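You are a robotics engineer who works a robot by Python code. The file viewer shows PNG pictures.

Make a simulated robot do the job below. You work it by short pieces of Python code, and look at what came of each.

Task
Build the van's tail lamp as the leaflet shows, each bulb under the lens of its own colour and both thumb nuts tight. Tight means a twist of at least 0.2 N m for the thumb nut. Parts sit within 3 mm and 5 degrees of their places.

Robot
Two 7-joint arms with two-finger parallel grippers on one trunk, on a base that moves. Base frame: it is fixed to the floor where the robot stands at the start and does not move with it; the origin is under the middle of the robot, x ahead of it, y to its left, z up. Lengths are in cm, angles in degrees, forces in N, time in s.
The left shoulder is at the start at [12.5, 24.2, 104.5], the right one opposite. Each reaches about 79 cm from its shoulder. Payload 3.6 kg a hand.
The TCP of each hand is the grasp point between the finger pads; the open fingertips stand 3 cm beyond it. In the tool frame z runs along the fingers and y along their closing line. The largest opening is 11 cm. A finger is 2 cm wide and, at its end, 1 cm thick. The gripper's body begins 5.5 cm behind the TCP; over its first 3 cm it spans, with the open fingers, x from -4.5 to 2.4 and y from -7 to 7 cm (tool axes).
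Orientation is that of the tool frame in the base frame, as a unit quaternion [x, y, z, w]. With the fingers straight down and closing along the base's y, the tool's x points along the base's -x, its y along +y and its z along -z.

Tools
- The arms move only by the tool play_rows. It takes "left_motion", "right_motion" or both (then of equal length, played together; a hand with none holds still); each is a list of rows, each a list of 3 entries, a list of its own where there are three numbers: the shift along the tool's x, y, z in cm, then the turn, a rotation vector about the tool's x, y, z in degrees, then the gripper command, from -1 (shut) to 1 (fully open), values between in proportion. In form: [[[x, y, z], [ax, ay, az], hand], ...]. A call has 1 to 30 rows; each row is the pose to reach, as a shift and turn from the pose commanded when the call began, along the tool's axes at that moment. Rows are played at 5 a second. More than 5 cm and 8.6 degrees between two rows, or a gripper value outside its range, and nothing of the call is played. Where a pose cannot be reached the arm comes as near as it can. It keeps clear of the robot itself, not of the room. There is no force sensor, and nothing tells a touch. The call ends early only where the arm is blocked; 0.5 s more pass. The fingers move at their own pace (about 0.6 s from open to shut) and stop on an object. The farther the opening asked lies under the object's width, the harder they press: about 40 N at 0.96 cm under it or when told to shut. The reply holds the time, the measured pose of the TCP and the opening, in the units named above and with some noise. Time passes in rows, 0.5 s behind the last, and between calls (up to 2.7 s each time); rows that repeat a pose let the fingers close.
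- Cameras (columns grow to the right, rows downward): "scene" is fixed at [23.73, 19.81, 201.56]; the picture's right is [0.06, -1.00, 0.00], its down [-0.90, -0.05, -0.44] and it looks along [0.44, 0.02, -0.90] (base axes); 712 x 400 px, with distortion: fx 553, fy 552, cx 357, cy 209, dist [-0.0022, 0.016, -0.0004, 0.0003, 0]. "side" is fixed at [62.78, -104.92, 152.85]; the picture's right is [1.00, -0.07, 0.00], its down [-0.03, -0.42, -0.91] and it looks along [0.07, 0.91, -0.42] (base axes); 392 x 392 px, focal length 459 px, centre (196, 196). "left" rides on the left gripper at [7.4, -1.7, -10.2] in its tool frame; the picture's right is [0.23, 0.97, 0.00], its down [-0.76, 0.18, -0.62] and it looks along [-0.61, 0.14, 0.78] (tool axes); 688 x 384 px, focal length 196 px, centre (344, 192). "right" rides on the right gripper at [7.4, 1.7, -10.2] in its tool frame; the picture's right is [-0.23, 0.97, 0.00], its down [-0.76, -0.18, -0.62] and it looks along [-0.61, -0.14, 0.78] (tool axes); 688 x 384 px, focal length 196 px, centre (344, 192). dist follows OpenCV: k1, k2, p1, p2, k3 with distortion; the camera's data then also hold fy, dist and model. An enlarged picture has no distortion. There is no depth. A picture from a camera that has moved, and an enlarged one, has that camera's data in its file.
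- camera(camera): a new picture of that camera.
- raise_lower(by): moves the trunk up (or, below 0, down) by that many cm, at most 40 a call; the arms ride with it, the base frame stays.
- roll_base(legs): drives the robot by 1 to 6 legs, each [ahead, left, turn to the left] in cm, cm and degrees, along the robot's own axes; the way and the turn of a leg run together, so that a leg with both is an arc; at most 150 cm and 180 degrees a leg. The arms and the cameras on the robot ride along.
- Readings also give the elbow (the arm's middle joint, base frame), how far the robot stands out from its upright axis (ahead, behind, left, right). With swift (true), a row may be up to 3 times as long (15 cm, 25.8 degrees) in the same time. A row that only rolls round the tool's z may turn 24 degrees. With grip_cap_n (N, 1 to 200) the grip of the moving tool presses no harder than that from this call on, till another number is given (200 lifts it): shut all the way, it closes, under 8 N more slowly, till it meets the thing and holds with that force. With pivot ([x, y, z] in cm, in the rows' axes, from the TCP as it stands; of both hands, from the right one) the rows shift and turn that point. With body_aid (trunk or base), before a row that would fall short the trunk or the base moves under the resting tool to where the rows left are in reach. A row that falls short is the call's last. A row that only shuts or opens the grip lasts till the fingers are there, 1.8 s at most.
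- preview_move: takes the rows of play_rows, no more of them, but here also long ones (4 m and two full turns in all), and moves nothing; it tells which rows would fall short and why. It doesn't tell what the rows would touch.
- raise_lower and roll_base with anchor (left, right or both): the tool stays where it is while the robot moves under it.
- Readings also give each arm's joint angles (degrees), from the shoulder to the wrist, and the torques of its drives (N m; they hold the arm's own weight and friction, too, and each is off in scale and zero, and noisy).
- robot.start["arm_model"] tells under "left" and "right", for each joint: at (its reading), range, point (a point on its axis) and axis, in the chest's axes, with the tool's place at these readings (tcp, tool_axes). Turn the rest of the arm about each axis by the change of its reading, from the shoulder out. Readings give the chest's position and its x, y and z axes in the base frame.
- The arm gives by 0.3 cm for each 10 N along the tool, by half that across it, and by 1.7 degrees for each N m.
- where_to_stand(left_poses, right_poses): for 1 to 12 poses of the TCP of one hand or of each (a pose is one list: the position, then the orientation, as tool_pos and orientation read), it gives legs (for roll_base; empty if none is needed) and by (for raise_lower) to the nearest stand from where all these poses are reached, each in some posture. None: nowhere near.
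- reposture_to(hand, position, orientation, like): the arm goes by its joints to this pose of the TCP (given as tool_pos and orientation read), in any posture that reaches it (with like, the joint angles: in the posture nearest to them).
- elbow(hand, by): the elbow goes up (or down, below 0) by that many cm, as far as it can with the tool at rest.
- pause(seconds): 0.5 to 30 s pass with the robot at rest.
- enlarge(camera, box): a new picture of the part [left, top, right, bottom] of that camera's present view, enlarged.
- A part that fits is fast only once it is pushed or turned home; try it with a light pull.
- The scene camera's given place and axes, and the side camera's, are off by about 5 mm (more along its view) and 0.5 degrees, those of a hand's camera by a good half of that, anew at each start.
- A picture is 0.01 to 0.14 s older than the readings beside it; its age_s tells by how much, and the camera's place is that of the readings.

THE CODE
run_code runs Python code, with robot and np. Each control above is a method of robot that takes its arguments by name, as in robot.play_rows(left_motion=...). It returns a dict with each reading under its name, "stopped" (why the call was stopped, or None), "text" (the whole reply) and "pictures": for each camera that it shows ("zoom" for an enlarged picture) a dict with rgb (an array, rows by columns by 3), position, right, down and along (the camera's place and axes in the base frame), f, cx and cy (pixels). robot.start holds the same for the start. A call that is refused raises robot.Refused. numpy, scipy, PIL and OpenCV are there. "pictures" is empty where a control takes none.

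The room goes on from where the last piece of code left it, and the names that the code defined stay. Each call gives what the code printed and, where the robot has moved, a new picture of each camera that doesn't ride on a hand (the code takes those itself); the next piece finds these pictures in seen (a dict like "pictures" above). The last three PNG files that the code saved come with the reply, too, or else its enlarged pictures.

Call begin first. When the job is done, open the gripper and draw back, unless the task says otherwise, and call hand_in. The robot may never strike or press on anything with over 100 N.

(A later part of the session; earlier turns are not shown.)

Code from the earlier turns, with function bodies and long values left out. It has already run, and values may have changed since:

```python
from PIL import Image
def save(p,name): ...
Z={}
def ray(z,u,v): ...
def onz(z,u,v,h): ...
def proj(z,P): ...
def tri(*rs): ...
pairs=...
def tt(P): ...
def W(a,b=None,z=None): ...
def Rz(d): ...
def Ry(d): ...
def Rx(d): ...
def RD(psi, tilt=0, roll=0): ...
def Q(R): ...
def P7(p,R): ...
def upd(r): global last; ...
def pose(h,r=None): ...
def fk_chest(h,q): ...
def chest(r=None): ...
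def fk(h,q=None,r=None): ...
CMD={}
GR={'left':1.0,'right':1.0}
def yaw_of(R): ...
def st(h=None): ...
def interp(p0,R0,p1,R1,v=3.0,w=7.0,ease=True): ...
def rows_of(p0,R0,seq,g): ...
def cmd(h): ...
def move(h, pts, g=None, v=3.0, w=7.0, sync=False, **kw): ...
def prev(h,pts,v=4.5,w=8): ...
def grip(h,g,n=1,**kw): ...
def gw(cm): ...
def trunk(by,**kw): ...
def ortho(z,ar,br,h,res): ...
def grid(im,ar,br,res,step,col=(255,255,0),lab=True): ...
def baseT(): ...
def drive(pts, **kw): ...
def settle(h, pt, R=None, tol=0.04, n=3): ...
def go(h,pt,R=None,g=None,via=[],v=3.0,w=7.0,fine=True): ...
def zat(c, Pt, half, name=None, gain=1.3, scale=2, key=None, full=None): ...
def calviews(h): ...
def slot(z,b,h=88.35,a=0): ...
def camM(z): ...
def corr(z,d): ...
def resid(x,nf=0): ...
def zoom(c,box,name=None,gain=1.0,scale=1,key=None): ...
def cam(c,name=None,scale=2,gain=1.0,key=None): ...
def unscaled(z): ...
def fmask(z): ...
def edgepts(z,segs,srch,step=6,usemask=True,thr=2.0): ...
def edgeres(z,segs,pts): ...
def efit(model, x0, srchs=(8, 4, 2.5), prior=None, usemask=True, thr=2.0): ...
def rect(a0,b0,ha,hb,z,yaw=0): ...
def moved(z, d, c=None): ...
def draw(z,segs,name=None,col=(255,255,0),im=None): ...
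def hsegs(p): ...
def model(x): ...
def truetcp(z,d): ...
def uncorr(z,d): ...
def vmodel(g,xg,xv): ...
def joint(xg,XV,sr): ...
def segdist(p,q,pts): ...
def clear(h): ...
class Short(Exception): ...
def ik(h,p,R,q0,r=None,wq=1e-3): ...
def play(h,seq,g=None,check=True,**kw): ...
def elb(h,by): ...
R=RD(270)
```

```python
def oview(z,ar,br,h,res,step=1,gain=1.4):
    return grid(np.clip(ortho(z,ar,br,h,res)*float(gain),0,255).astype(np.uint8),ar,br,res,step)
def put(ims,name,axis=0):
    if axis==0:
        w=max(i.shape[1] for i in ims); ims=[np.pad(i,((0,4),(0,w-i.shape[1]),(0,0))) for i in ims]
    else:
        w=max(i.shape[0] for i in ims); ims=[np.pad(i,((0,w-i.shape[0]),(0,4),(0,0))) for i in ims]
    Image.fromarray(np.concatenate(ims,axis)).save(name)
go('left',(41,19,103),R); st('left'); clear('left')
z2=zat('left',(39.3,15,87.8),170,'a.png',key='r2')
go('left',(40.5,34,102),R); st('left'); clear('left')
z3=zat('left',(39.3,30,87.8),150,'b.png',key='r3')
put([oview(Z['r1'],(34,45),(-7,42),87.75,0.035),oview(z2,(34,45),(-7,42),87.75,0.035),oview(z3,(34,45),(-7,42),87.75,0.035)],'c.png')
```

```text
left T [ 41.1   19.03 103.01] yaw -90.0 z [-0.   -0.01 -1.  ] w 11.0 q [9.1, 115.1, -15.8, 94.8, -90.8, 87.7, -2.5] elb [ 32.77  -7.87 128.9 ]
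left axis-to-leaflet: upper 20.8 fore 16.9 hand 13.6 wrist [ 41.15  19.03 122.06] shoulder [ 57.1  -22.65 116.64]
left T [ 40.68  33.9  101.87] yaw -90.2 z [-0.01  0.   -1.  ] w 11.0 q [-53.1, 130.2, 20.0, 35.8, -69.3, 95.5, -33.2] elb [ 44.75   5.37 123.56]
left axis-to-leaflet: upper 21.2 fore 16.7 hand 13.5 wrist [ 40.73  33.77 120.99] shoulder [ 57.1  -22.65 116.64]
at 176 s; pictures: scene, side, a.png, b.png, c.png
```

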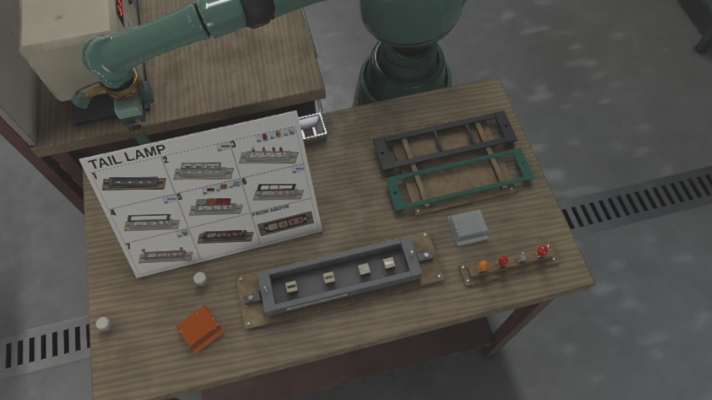

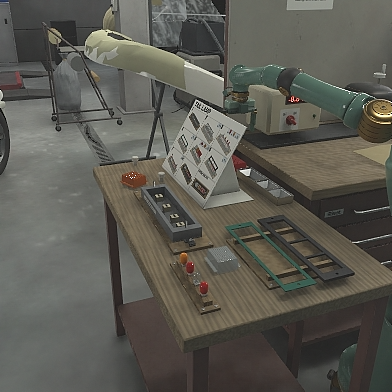

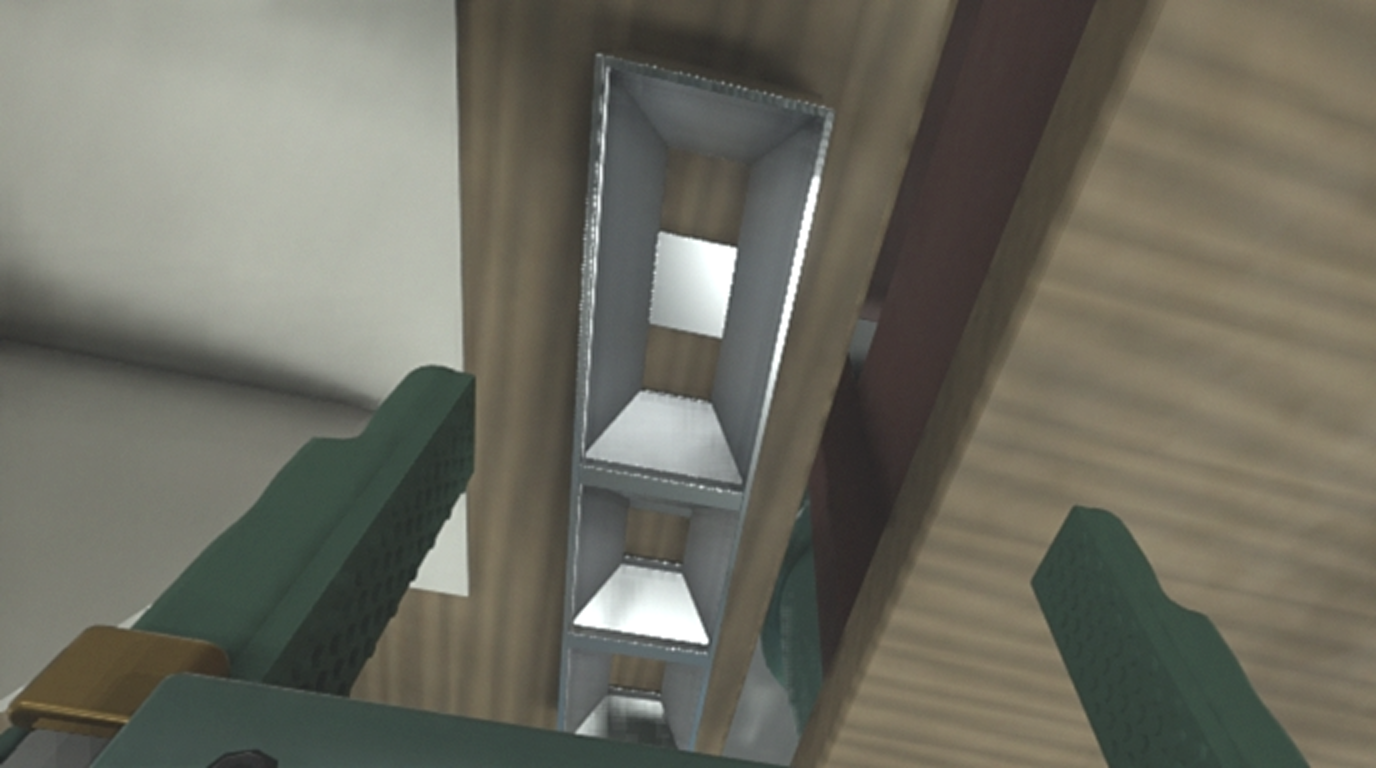

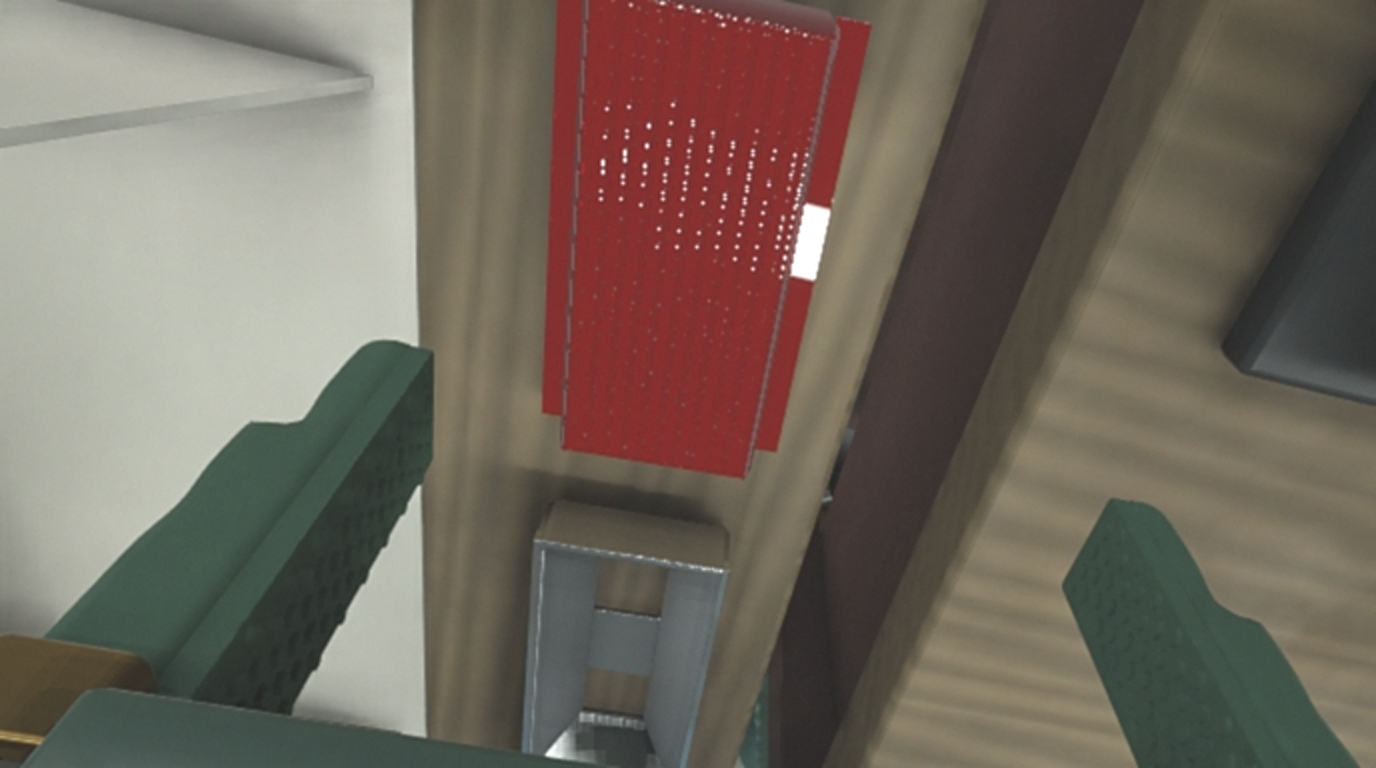

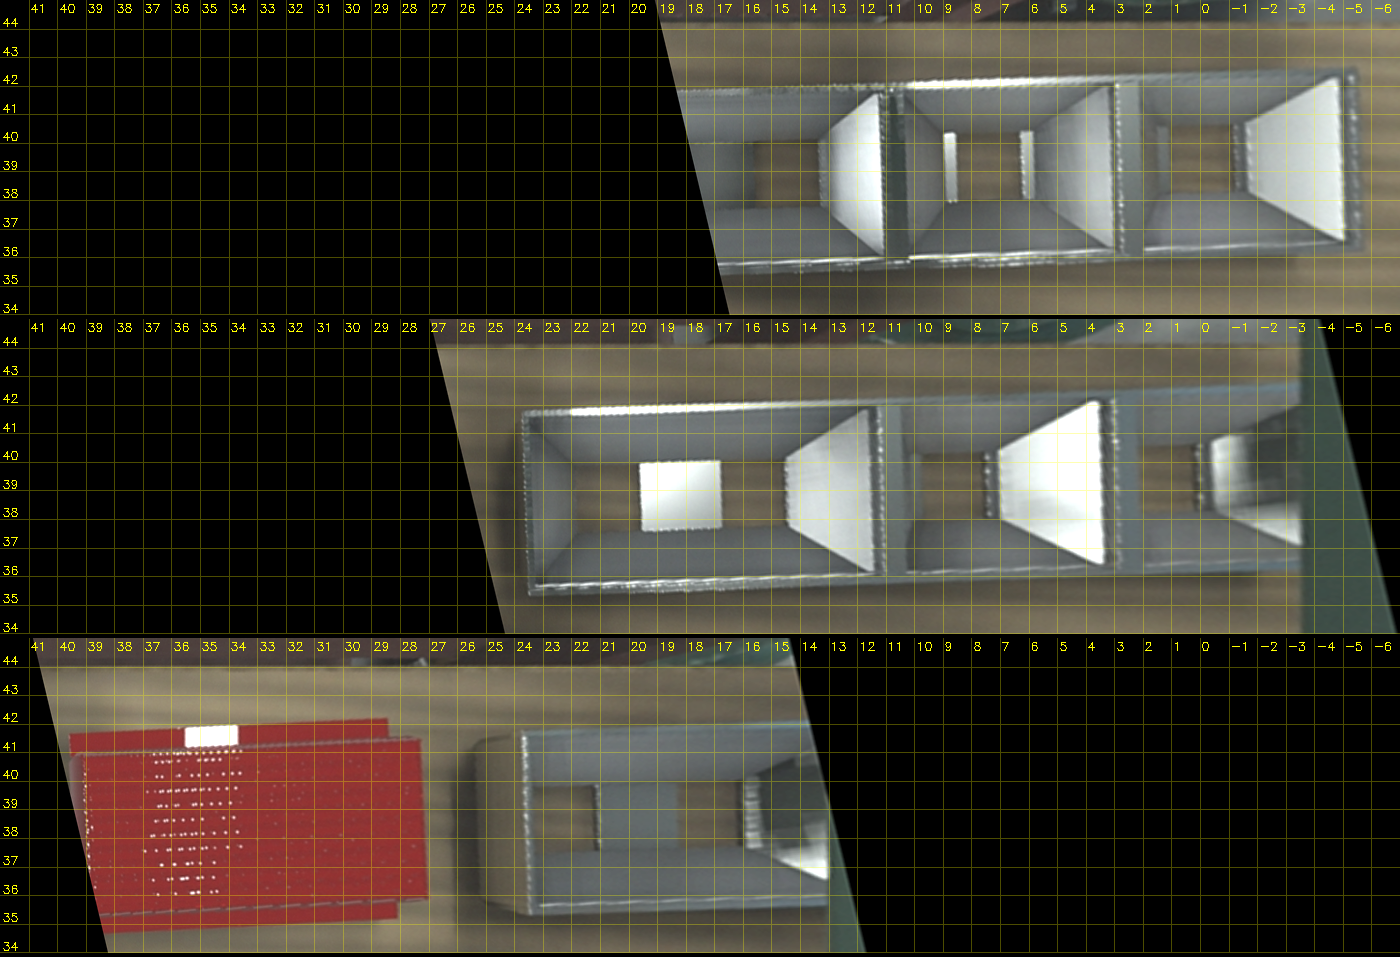

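```python
def T2(a,pa,b,pb):
    P,e=tri(ray(Z[a],*pa),ray(Z[b],*pb)); return np.round(tt(P),2),e
print('clear top',T2('Bc',(243,97),'Gsc',(487,392)),T2('Bc',(557,224),'Gsc',(430,515)),T2('Bc',(491,38),'Gsc',(567,486)))
print('clear flange',T2('Bc',(294,363),'Gsc',(326,484)),T2('Bc',(566,298),'Gsc',(404,586)))
print('leaf foot',T2('r1',(474,477),'Rsc',(507,715)),T2('r1',(474,477),'r2',(468,596)))
print('refl',T2('r2',(597,54),'r3',(533,541)),T2('r2',(834,110),'r3',(728,570)),T2('r2',(597,54),'Rsc',(283,318)),T2('r2',(834,110),'Rsc',(472,288)))
print('refl',T2('r1',(575,671),'Rsc',(818,703)),T2('r1',(712,692),'Rsc',(1031,658)),T2('Rc',(733,573),'Rsc',(818,703)))
print('refl bottom', T2('r3',(556,502),'Rsc',(286,410)))
print('red',T2('r3',(744,478),'Rsc',(403,233)),T2('r3',(566,449),'Rsc',(270,255)))
for k,(a,pa,b,pb) in pairs.items():
    if a+'c' in Z and b+'c' in Z: print(k,*T2(a+'c',pa,b+'c',pb))
```

```text
clear top (array([  7.09, -27.62,  88.37]), [0.03, 0.03]) (array([  1.85, -34.17,  88.25]), [0.06, 0.06]) (array([  7.1 , -34.32,  88.3 ]), [0.01, 0.01])
clear flange (array([  0.82, -27.29,  85.67]), [0.05, 0.05]) (array([  0.74, -34.54,  85.82]), [0.07, 0.07])
leaf foot (array([31.18,  1.46, 85.17]), [0.05, 0.05]) (array([31.29,  1.43, 85.07]), [0.1, 0.1])
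refl (array([35.36, 23.51, 87.89]), [0.03, 0.03]) (array([41.76, 23.72, 87.71]), [0.02, 0.02]) (array([35.32, 23.51, 87.7 ]), [0.04, 0.04]) (array([41.73, 23.74, 87.65]), [0.07, 0.07])
refl (array([36.25, -5.6 , 87.74]), [0.12, 0.12]) (array([42.63, -5.34, 87.79]), [0.04, 0.04]) (array([36.14, -5.51, 87.67]), [0.04, 0.04])
refl bottom (array([35.46, 23.2 , 84.89]), [0.11, 0.11])
red (array([41.37, 27.58, 88.12]), [0.07, 0.07]) (array([36.32, 27.19, 88.21]), [0.28, 0.28])
h_nl [-4.42 16.88 89.21] [0.01, 0.01]
h_fl [ 4.42 16.85 89.31] [0.03, 0.03]
h_nr [ -4.46 -16.91  89.31] [0.01, 0.01]
h_fr [  4.38 -16.95  89.31] [0.04, 0.04]
studL [ 0.02 15.71 91.53] [0.0, 0.0]
studR [ -0.04 -15.76  91.57] [0.01, 0.01]
s1 [-0.06 10.55 88.21] [0.02, 0.02]
s2 [-0.03  2.36 88.18] [0.0, 0.0]
s3 [-0.03 -5.38 88.19] [0.01, 0.01]
s4 [ -0.03 -10.94  88.2 ] [0.01, 0.01]
sc_nr [ -5.12 -21.04  86.09] [0.01, 0.01]
sc_fr [  5.05 -21.02  86.03] [0.01, 0.01]
sc_nl [-5.1  21.05 86.04] [0.03, 0.03]
nut1 [ 6.79 29.12 88.31] [0.01, 0.01]
nut2 [ 2.   49.7  88.38] [0.06, 0.06]
g_nl [ 12.08 -16.    87.36] [0.02, 0.02]
g_fl [ 20.72 -16.02  87.37] [0.05, 0.05]
g_nr [ 12.03 -49.84  87.33] [0.03, 0.03]
g_fr [ 20.73 -49.82  87.32] [0.09, 0.09]
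g_hl [ 16.4  -17.14  87.4 ] [0.06, 0.06]
g_hr [ 16.37 -48.62  87.37] [0.07, 0.07]
b_nl [ 22.91 -16.04  87.65] [0.05, 0.05]
b_fl [ 31.77 -16.    87.6 ] [0.08, 0.08]
b_hl [ 27.33 -17.16  87.69] [0.08, 0.08]
rk1 [ -6.  -26.5  86. ] [1.46, 1.46]
rk2 [ -7.63 -46.97  85.89] [0.04, 0.04]
rk3 [ -4.45 -46.95  85.91] [0.03, 0.03]
gs1 [ 11.3  -21.35  85.82] [0.05, 0.05]
gs2 [ 11.3  -44.46  85.78] [0.08, 0.08]
r_nr [36.14 -5.51 87.67] [0.04, 0.04]
r_fr [42.46 -5.35 87.74] [0.11, 0.11]
lf_tr [ 27.18   1.43 111.24] [0.06, 0.06]
lf_tl [ 26.31  43.14 111.4 ] [0.03, 0.03]
lf_bl [11.35 43.05 85.05] [0.05, 0.05]
lf_br [12.08  1.24 85.18] [0.3, 0.3]
at 176 s; pictures: none, as the robot has not moved
```

```python
a,b,h=baseT(); drive([(a-1,b+3.5,h)]); st('left'); clear('left')
R=RD(272.6)
go('left',(38.6,35.5,100),R,g=gw(9)); 
z=zat('left',(38.4,33.4,88),150,'a.png',key='rl')
put([oview(z,(33,44),(24,43),88.25,0.025)],'b.png'); st('left'); clear('left')
```

```text
base [ 74.8 -37.   64.2]
left T [ 39.68  37.43 101.98] yaw -90.2 z [-0.01  0.   -1.  ] w 11.0 q [-53.1, 130.2, 20.0, 35.7, -69.3, 95.5, -33.2] elb [ 43.62   8.61 123.7 ]
left axis-to-leaflet: upper 20.4 fore 15.9 hand 12.5 wrist [ 39.66  37.15 121.05] shoulder [ 56.06 -19.26 116.64]
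left T [38.6  35.61 99.9 ] yaw -87.7 z [ 0.  0. -1.] w 8.98 q [-47.0, 125.2, 17.7, 47.4, -71.1, 88.4, -24.2] elb [ 41.13   7.08 124.62]
left axis-to-leaflet: upper 18.8 fore 13.8 hand 11.4 wrist [ 38.59  35.29 118.94] shoulder [ 56.05 -19.24 116.63]
at 180 s; pictures: scene, side, a.png, b.png
```

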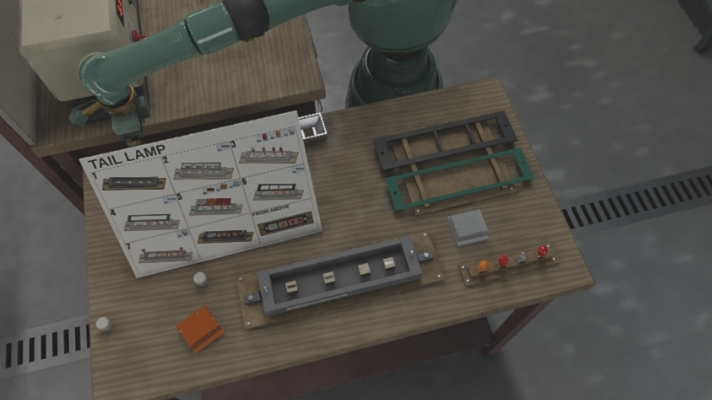

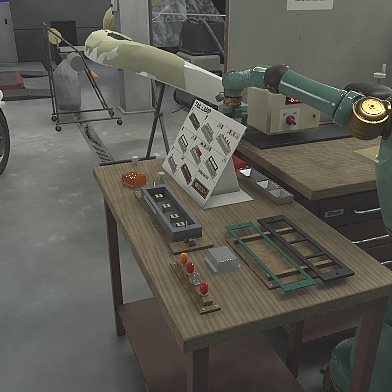

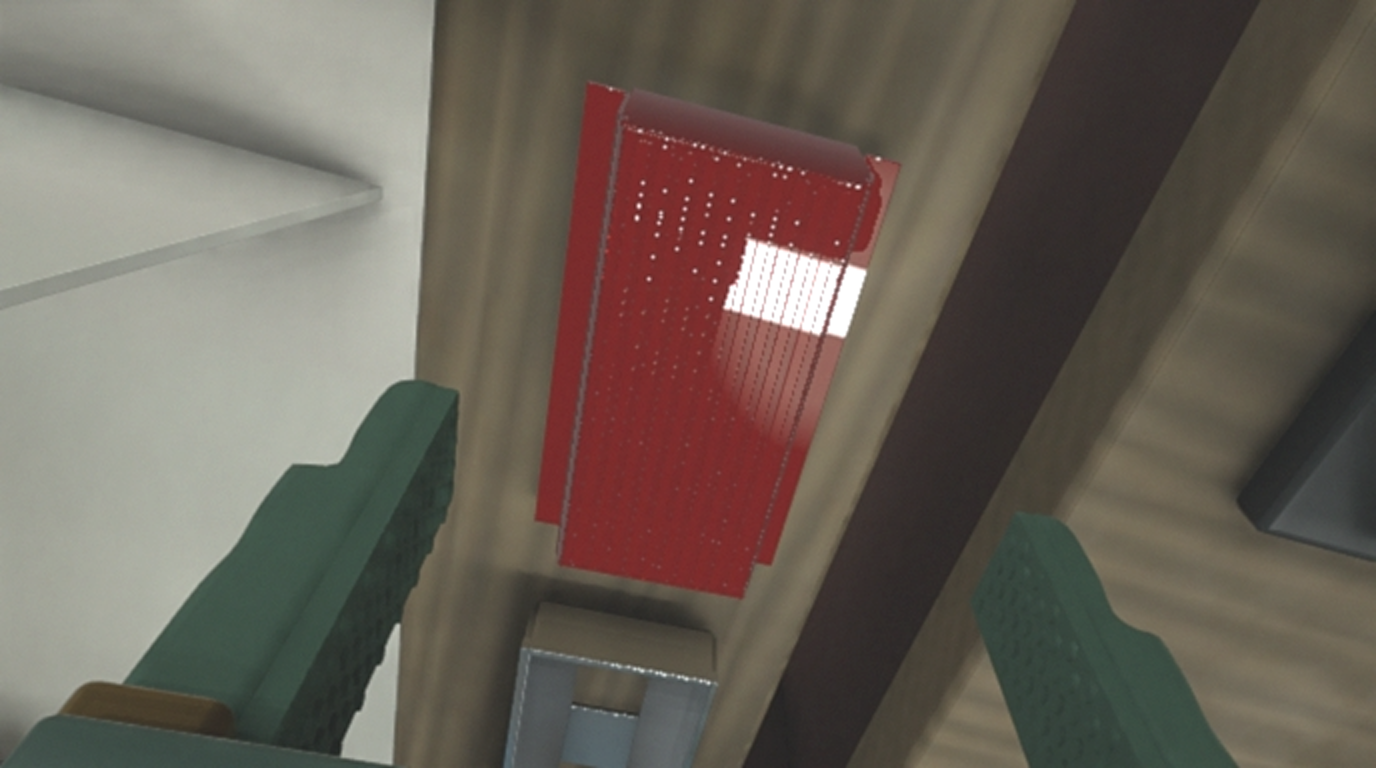

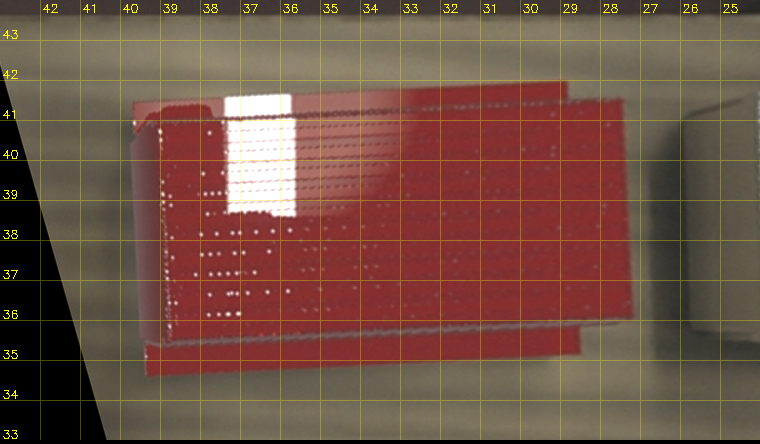

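```python
R=RD(272.7)
go('left',(38.47,33.2,93.5),R,v=2.5); clear('left')
go('left',(38.47,33.2,89.4),R,v=1.5); st('left'); clear('left')
cam('left','a.png',gain=1.2)
zoom('side',[190,90,300,200],'b.png',1.3,2)
```

```text
left axis-to-leaflet: upper 16.1 fore 11.2 hand 11.1 wrist [ 38.32  32.98 112.46] shoulder [ 56.05 -19.24 116.63]
left T [38.44 33.24 89.49] yaw -87.2 z [ 0. -0. -1.] w 8.98 q [-56.6, 120.6, 20.2, 55.4, -67.2, 71.4, -14.5] elb [ 39.39   7.17 120.81]
left axis-to-leaflet: upper 15.2 fore 11.2 hand 11.4 wrist [ 38.31  33.11 108.57] shoulder [ 56.05 -19.24 116.63]
at 185 s; pictures: scene, side, a.png, b.png
```

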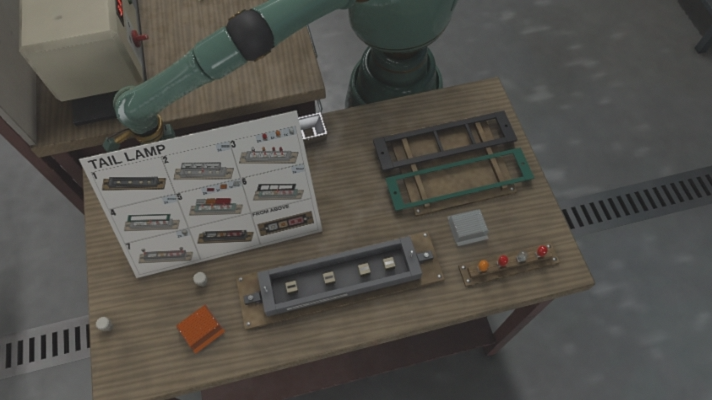

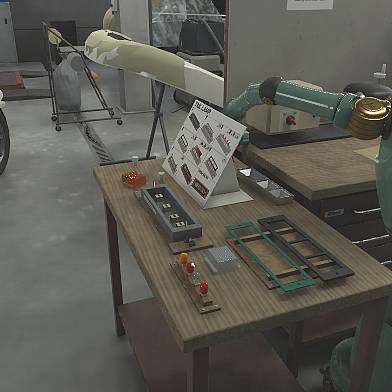

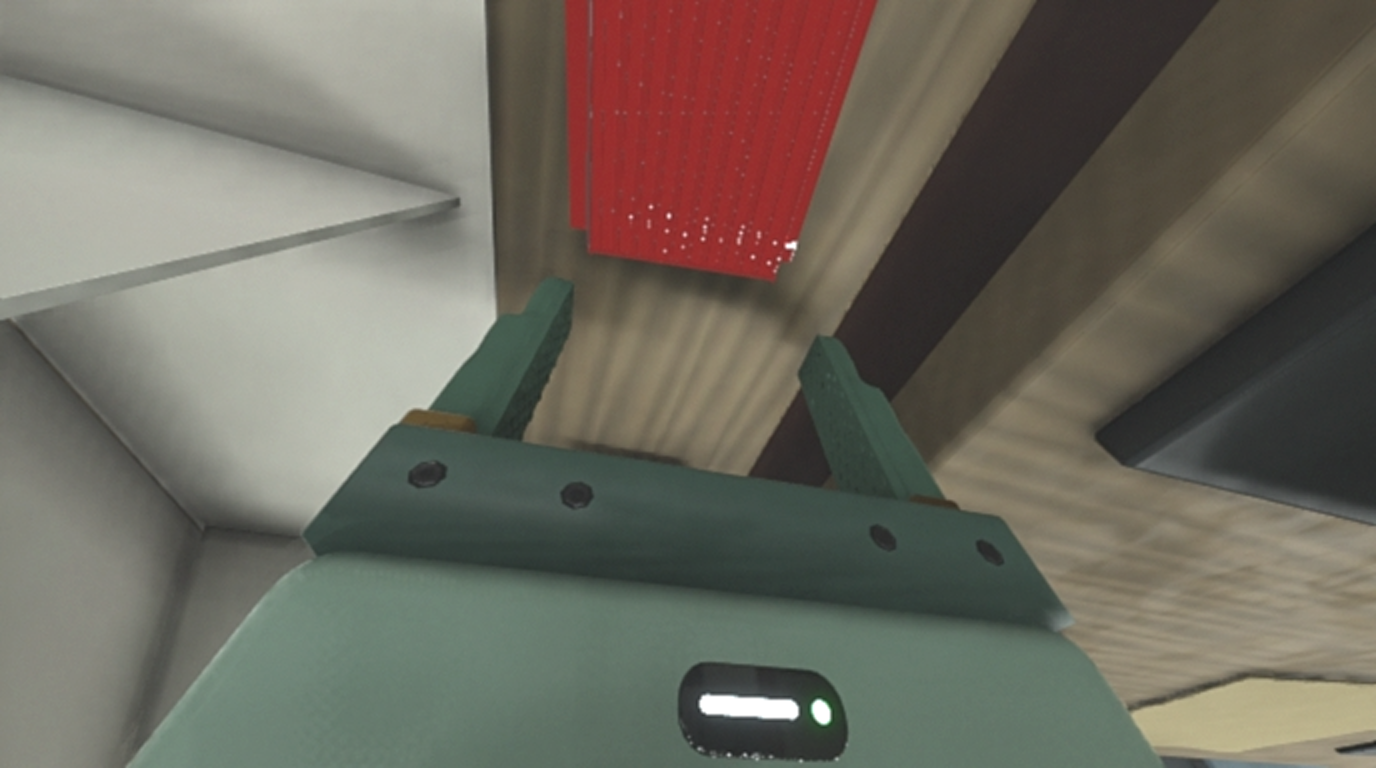

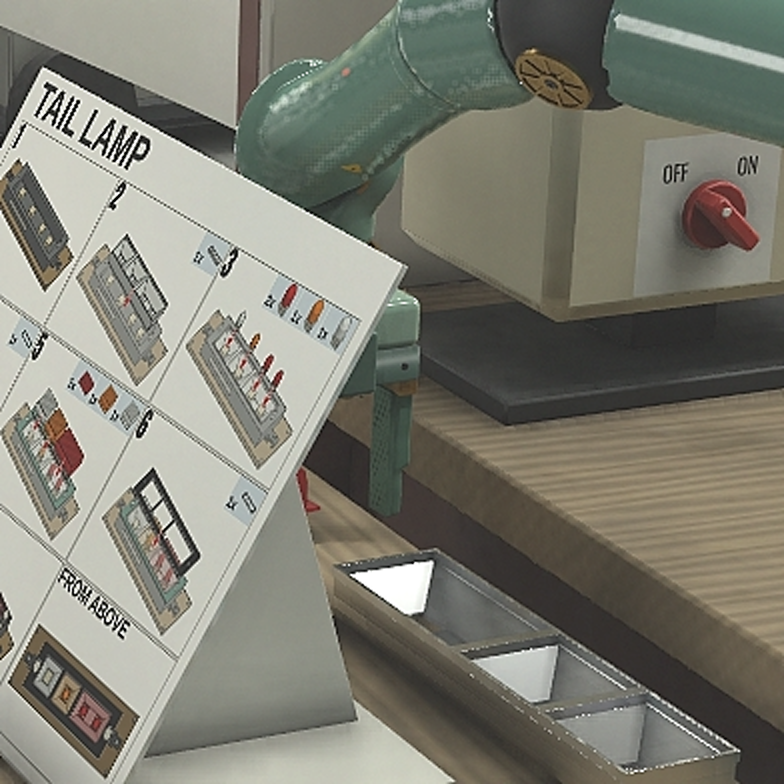

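```python
za=Z['a.png']
print([tt(onz(za,*p,88.25)) for p in [(592,252),(775,281)]],[tt(onz(za,*p,85.75)) for p in [(571,229),(793,262)]])
go('left',(38.6,35.5,101),R,via=[((38.47,33.2,96),None)],v=2.5); st('left'); clear('left')
z=cam('left','a.png',gain=1.2)
put([oview(z,(30,46),(20,52),88.25,0.03)],'b.png')
```

```text
[array([34.63, 35.97, 88.25]), array([40.01, 36.63, 88.25])] [array([33.51, 35.51, 85.75]), array([41.2 , 36.57, 85.75])]
left T [ 38.54  35.62 100.92] yaw -87.2 z [ 0. -0. -1.] w 8.98 q [-46.0, 126.6, 15.1, 46.0, -69.0, 89.9, -25.6] elb [ 41.35   7.06 124.97]
left axis-to-leaflet: upper 19.5 fore 14.4 hand 11.3 wrist [ 38.51  35.45 120.05] shoulder [ 56.05 -19.23 116.63]
at 189 s; pictures: scene, side, a.png, b.png
```

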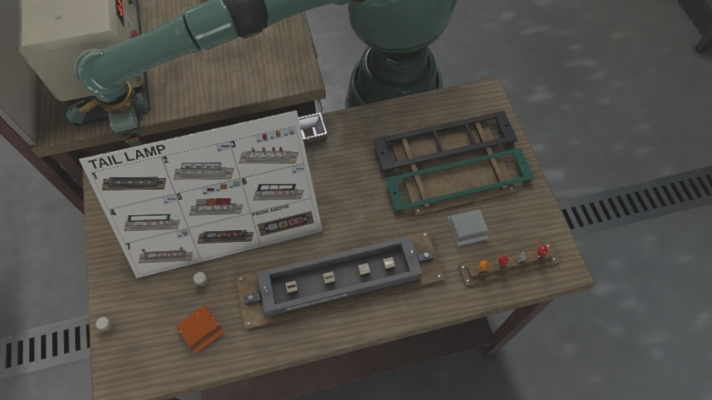

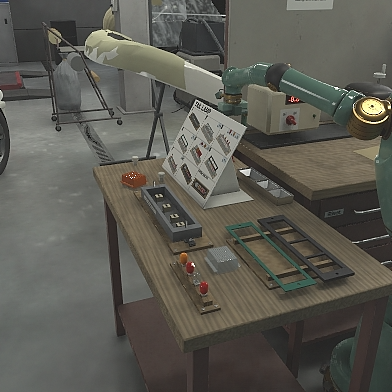

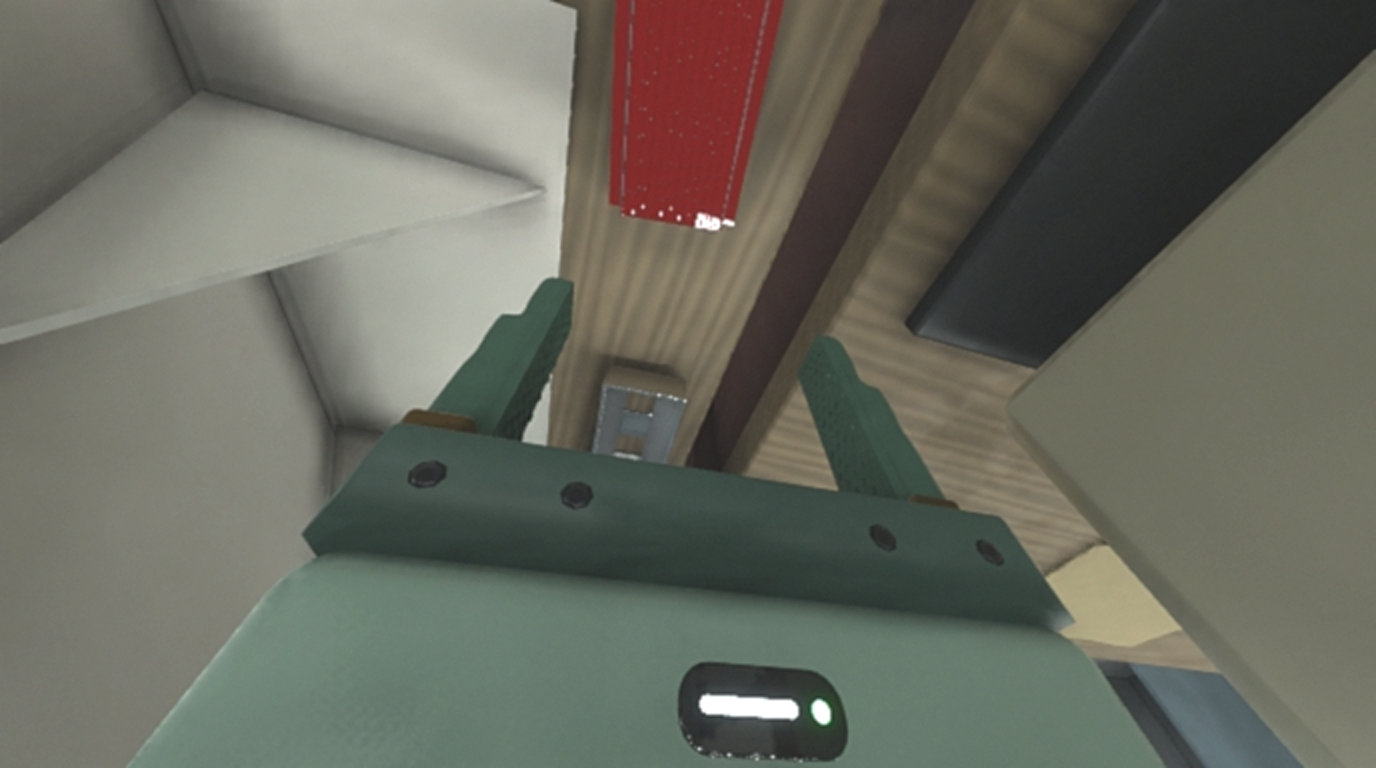

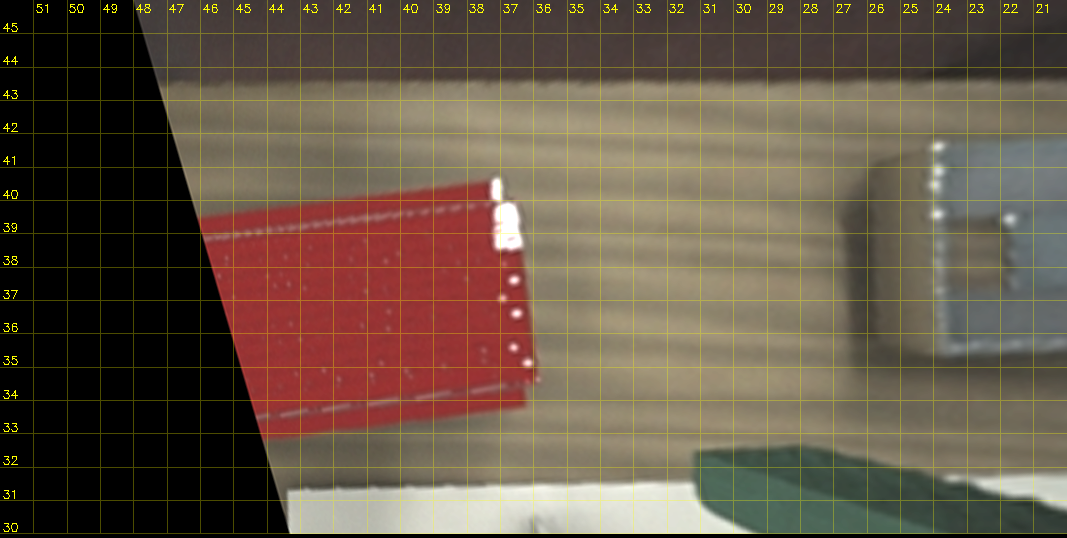

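```python
R=RD(277.2,-20)
go('left',(37.6,37,99),R,g=gw(8.5)); st('left'); clear('left')
z=zat('left',(36.6,42,88),150,'a.png',key='rl')
put([oview(z,(30,44),(32,52),88.25,0.025)],'b.png')
```

```text
left T [37.64 36.81 99.12] yaw -82.4 z [-0.05  0.33 -0.94] w 8.53 q [-31.6, 114.9, 13.0, 69.1, -84.3, 60.7, 6.2] elb [ 35.37   2.82 125.57]
left axis-to-leaflet: upper 16.1 fore 12.5 hand 10.8 wrist [ 38.35  30.47 117.  ] shoulder [ 55.96 -19.25 116.83]
at 191 s; pictures: scene, side, a.png, b.png
```

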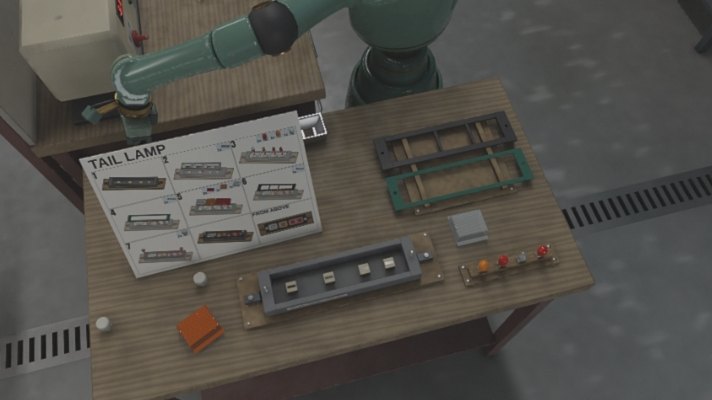

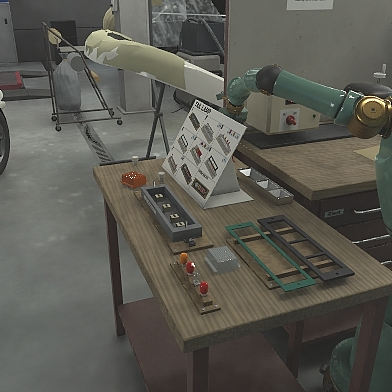

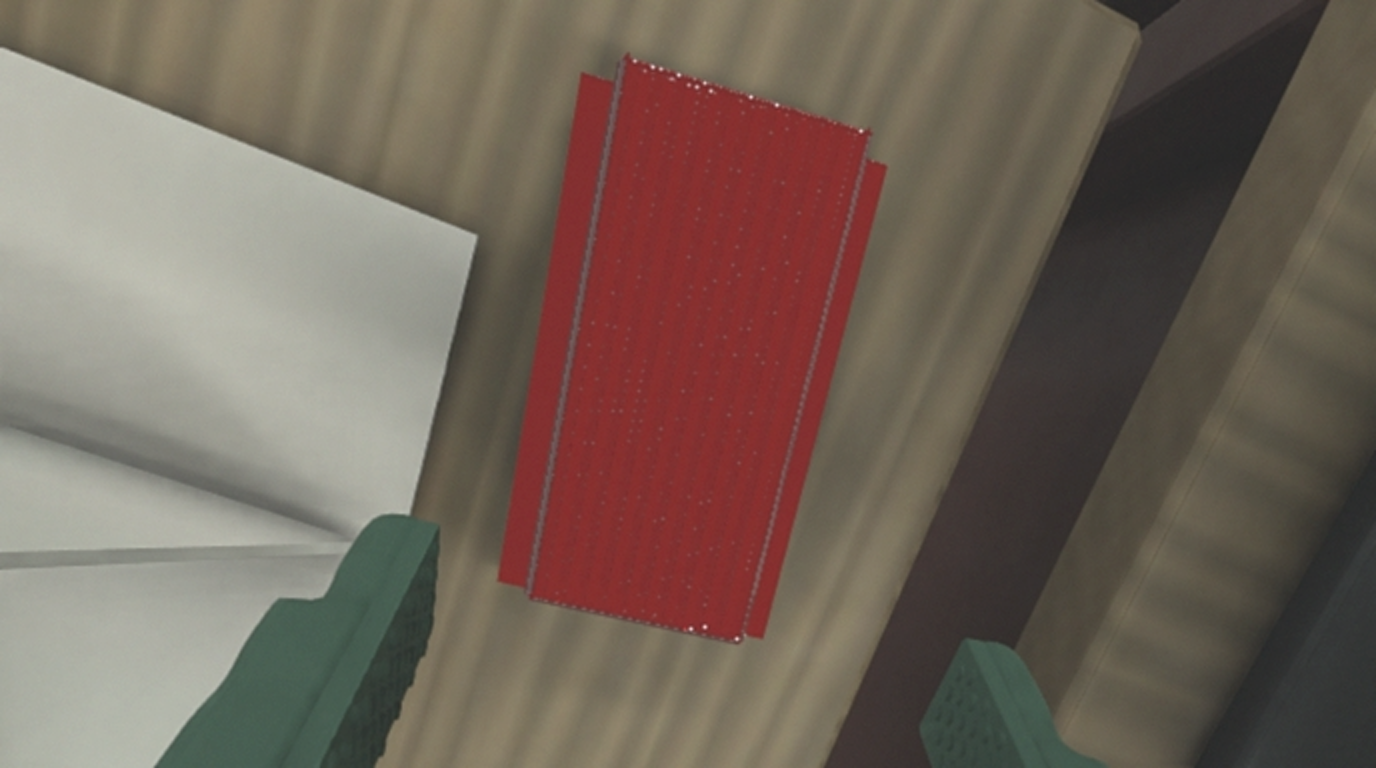

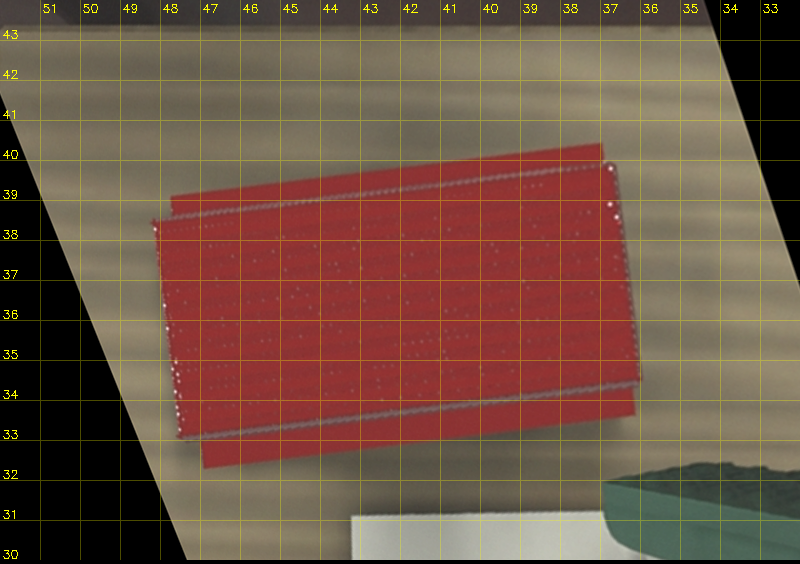

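```python
R=RD(277.05,-20)
go('left',(36.8,39.6,94),R,v=2); clear('left')
go('left',(36.72,40.2,89.45),R,v=1.5); st('left'); clear('left')
cam('left','a.png',gain=1.2)
```

```text
left axis-to-leaflet: upper 14.9 fore 10.4 hand 10.3 wrist [ 37.57  33.14 111.85] shoulder [ 55.96 -19.24 116.83]
left T [36.66 40.34 89.58] yaw -82.9 z [-0.05  0.34 -0.94] w 8.53 q [-64.5, 120.3, 28.1, 49.4, -65.7, 49.6, -3.4] elb [ 39.63   7.31 119.08]
left axis-to-leaflet: upper 14.3 fore 10.7 hand 11.0 wrist [ 37.47  33.82 107.4 ] shoulder [ 55.95 -19.23 116.82]
at 197 s; pictures: scene, side, a.png
```

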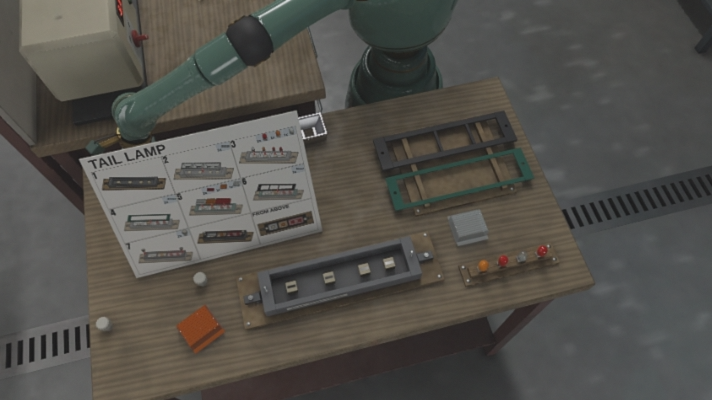

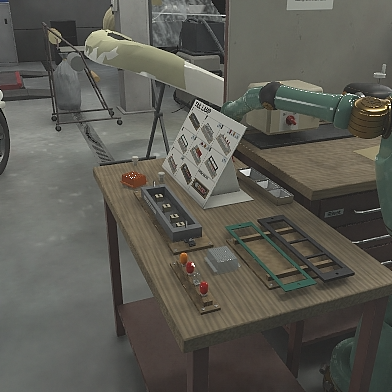

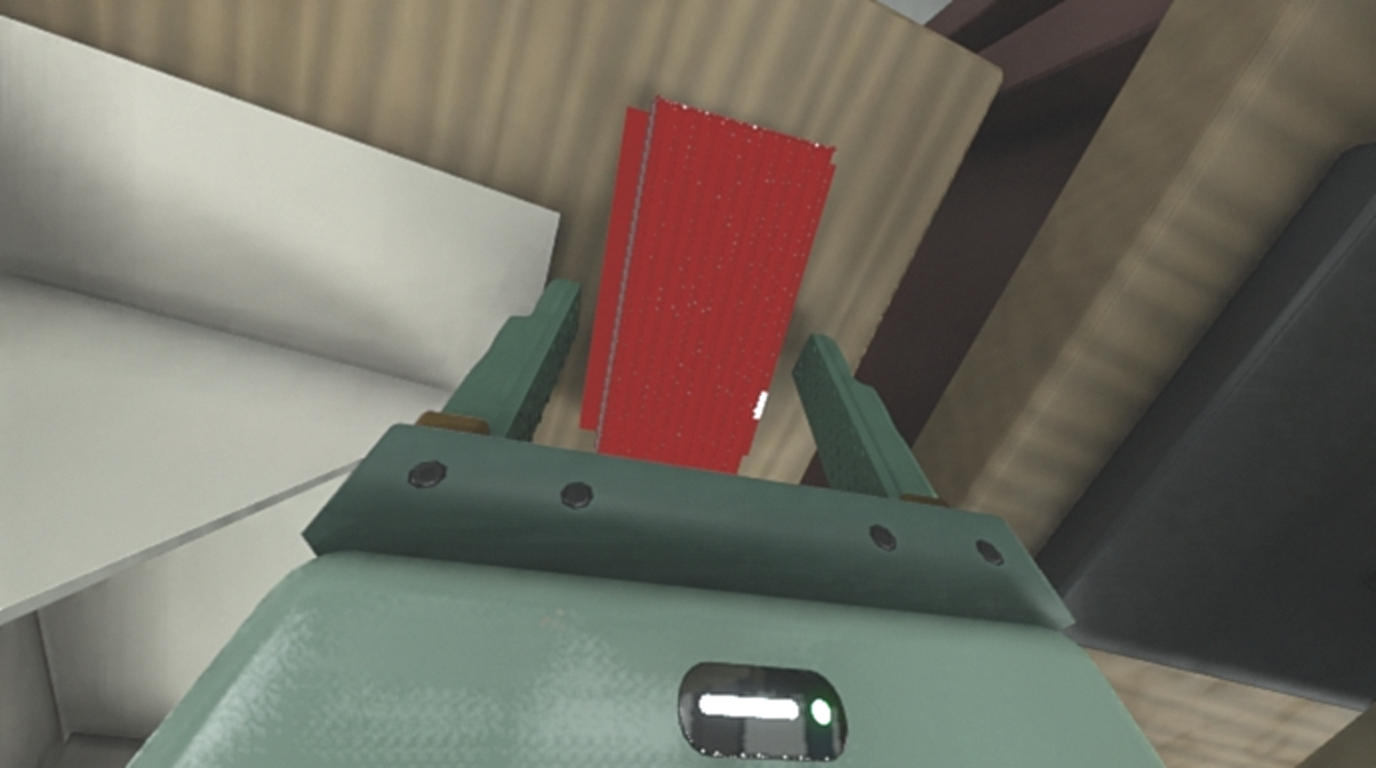

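```python
grip('left',-1,7,grip_cap_n=15); st('left')
zh0=cam('left',key='hold0')
go('left',(37.6,37,95),R,via=[((36.72,40.2,91.5),None)],v=1.5,fine=False); st('left'); clear('left')
cam('left','a.png',gain=1.2)
```

```text
left T [36.67 40.34 89.58] yaw -82.9 z [-0.05  0.34 -0.94] w 5.81 q [-64.3, 120.2, 28.0, 49.6, -65.5, 49.4, -3.5] elb [ 39.63   7.31 119.08]
left T [37.48 36.98 94.94] yaw -83.1 z [-0.05  0.34 -0.94] w 5.81 q [-40.7, 113.7, 17.5, 68.1, -83.6, 54.3, 8.5] elb [ 35.71   3.59 123.53]
left axis-to-leaflet: upper 14.5 fore 11.0 hand 10.9 wrist [ 38.28  30.5  112.76] shoulder [ 55.92 -19.3  116.96]
at 203 s; pictures: scene, side, a.png
```

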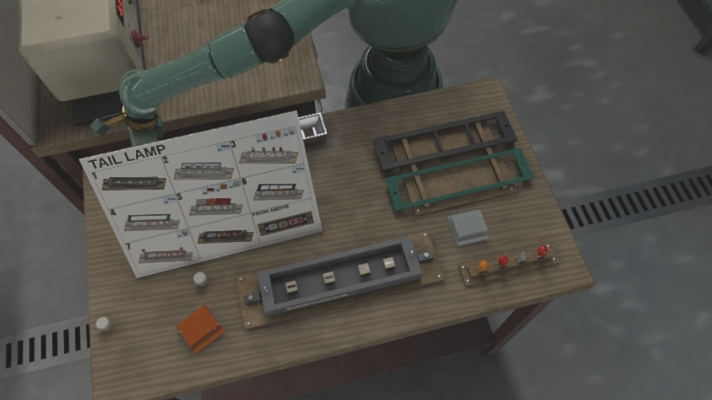

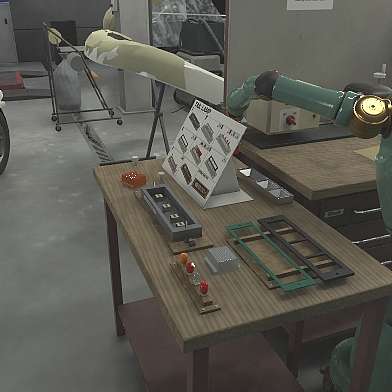

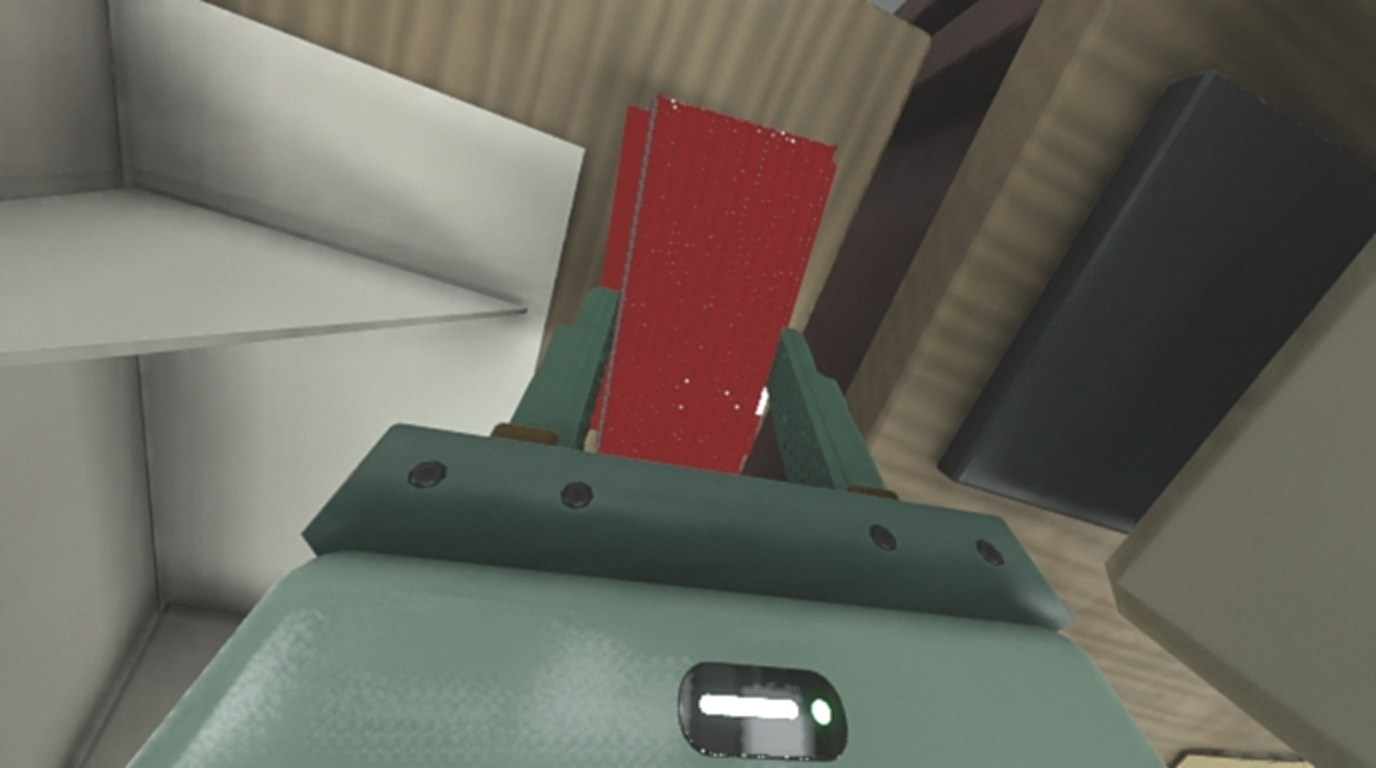

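```python
go('left',(40.5,18,101),RD(277,-20),via=[((39,33,100),None)],fine=False); st('left'); clear('left')
a,b,h=baseT(); drive([(a,b-29,h)]); st(); clear('left')
prev('left',[((30,-13,100),RD(330,-20)),((15.7,-9.5,97),RD(360,-20)),((15.7,-9.5,89.6),RD(360,-20))])
```

```text
left T [ 40.59  18.06 101.11] yaw -83.2 z [-0.05  0.34 -0.94] w 5.81 q [31.3, 124.0, -44.0, 122.2, -102.3, 53.7, 36.9] elb [ 30.15 -11.5  132.14]
left axis-to-leaflet: upper 24.4 fore 15.6 hand 13.5 wrist [ 41.51  11.59 119.06] shoulder [ 55.98 -19.32 117.13]
base [ 74.3 -65.8  64.2]
left T [ 40.45 -11.17 101.13] yaw -83.1 z [-0.05  0.34 -0.94] w 5.81 q [31.3, 124.1, -44.2, 122.3, -102.4, 53.6, 36.9] elb [ 29.69 -40.6  132.65]
right T [ 95.78 -39.49 119.99] yaw 64.7 z [ 0. -0. -1.] w 11.0 q [135.5, 28.4, -85.0, 114.8, -91.2, 117.9, -130.4] elb [120.27 -54.27 134.38]
base T [ 74.29 -65.77] hd 64.2 chest [ 76.69 -60.78 117.41] travel [-28.7, 47.6] out [39.5, 29.0, 59.6, 42.4] t 207.9
left axis-to-leaflet: upper 47.3 fore 24.9 hand 20.2 wrist [ 41.29 -17.72 118.96] shoulder [ 55.75 -48.59 117.1 ]
every row is in reach
at 208 s; pictures: scene, side
```

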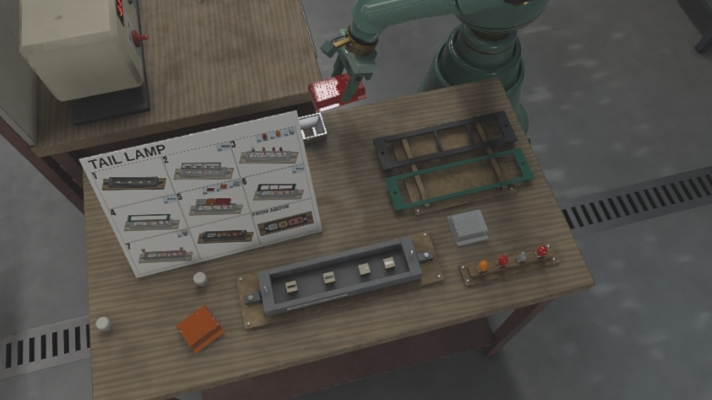

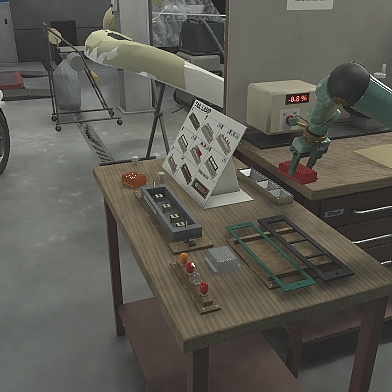

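```python
R=RD(360,-20)
go('left',(15.7,-9.5,96),R,via=[((34,-15,100),RD(330,-20)),((26,-14,100),R),((15.7,-10,99),None)]); st('left'); clear('left')
cam('left','a.png',gain=1.2)
zoom('scene',[290,130,450,250],'b.png',1.4,2)
```

```text
left T [15.65 -9.51 96.06] yaw 0.1 z [-0.34  0.   -0.94] w 5.81 q [20.4, 109.6, -49.1, 73.6, -100.3, 72.4, 71.4] elb [ 28.75 -35.18 125.39]
left axis-to-leaflet: upper 39.8 fore 13.1 hand 11.6 wrist [ 22.04  -9.69 114.03] shoulder [ 55.73 -48.61 117.13]
at 214 s; pictures: scene, side, a.png, b.png
```

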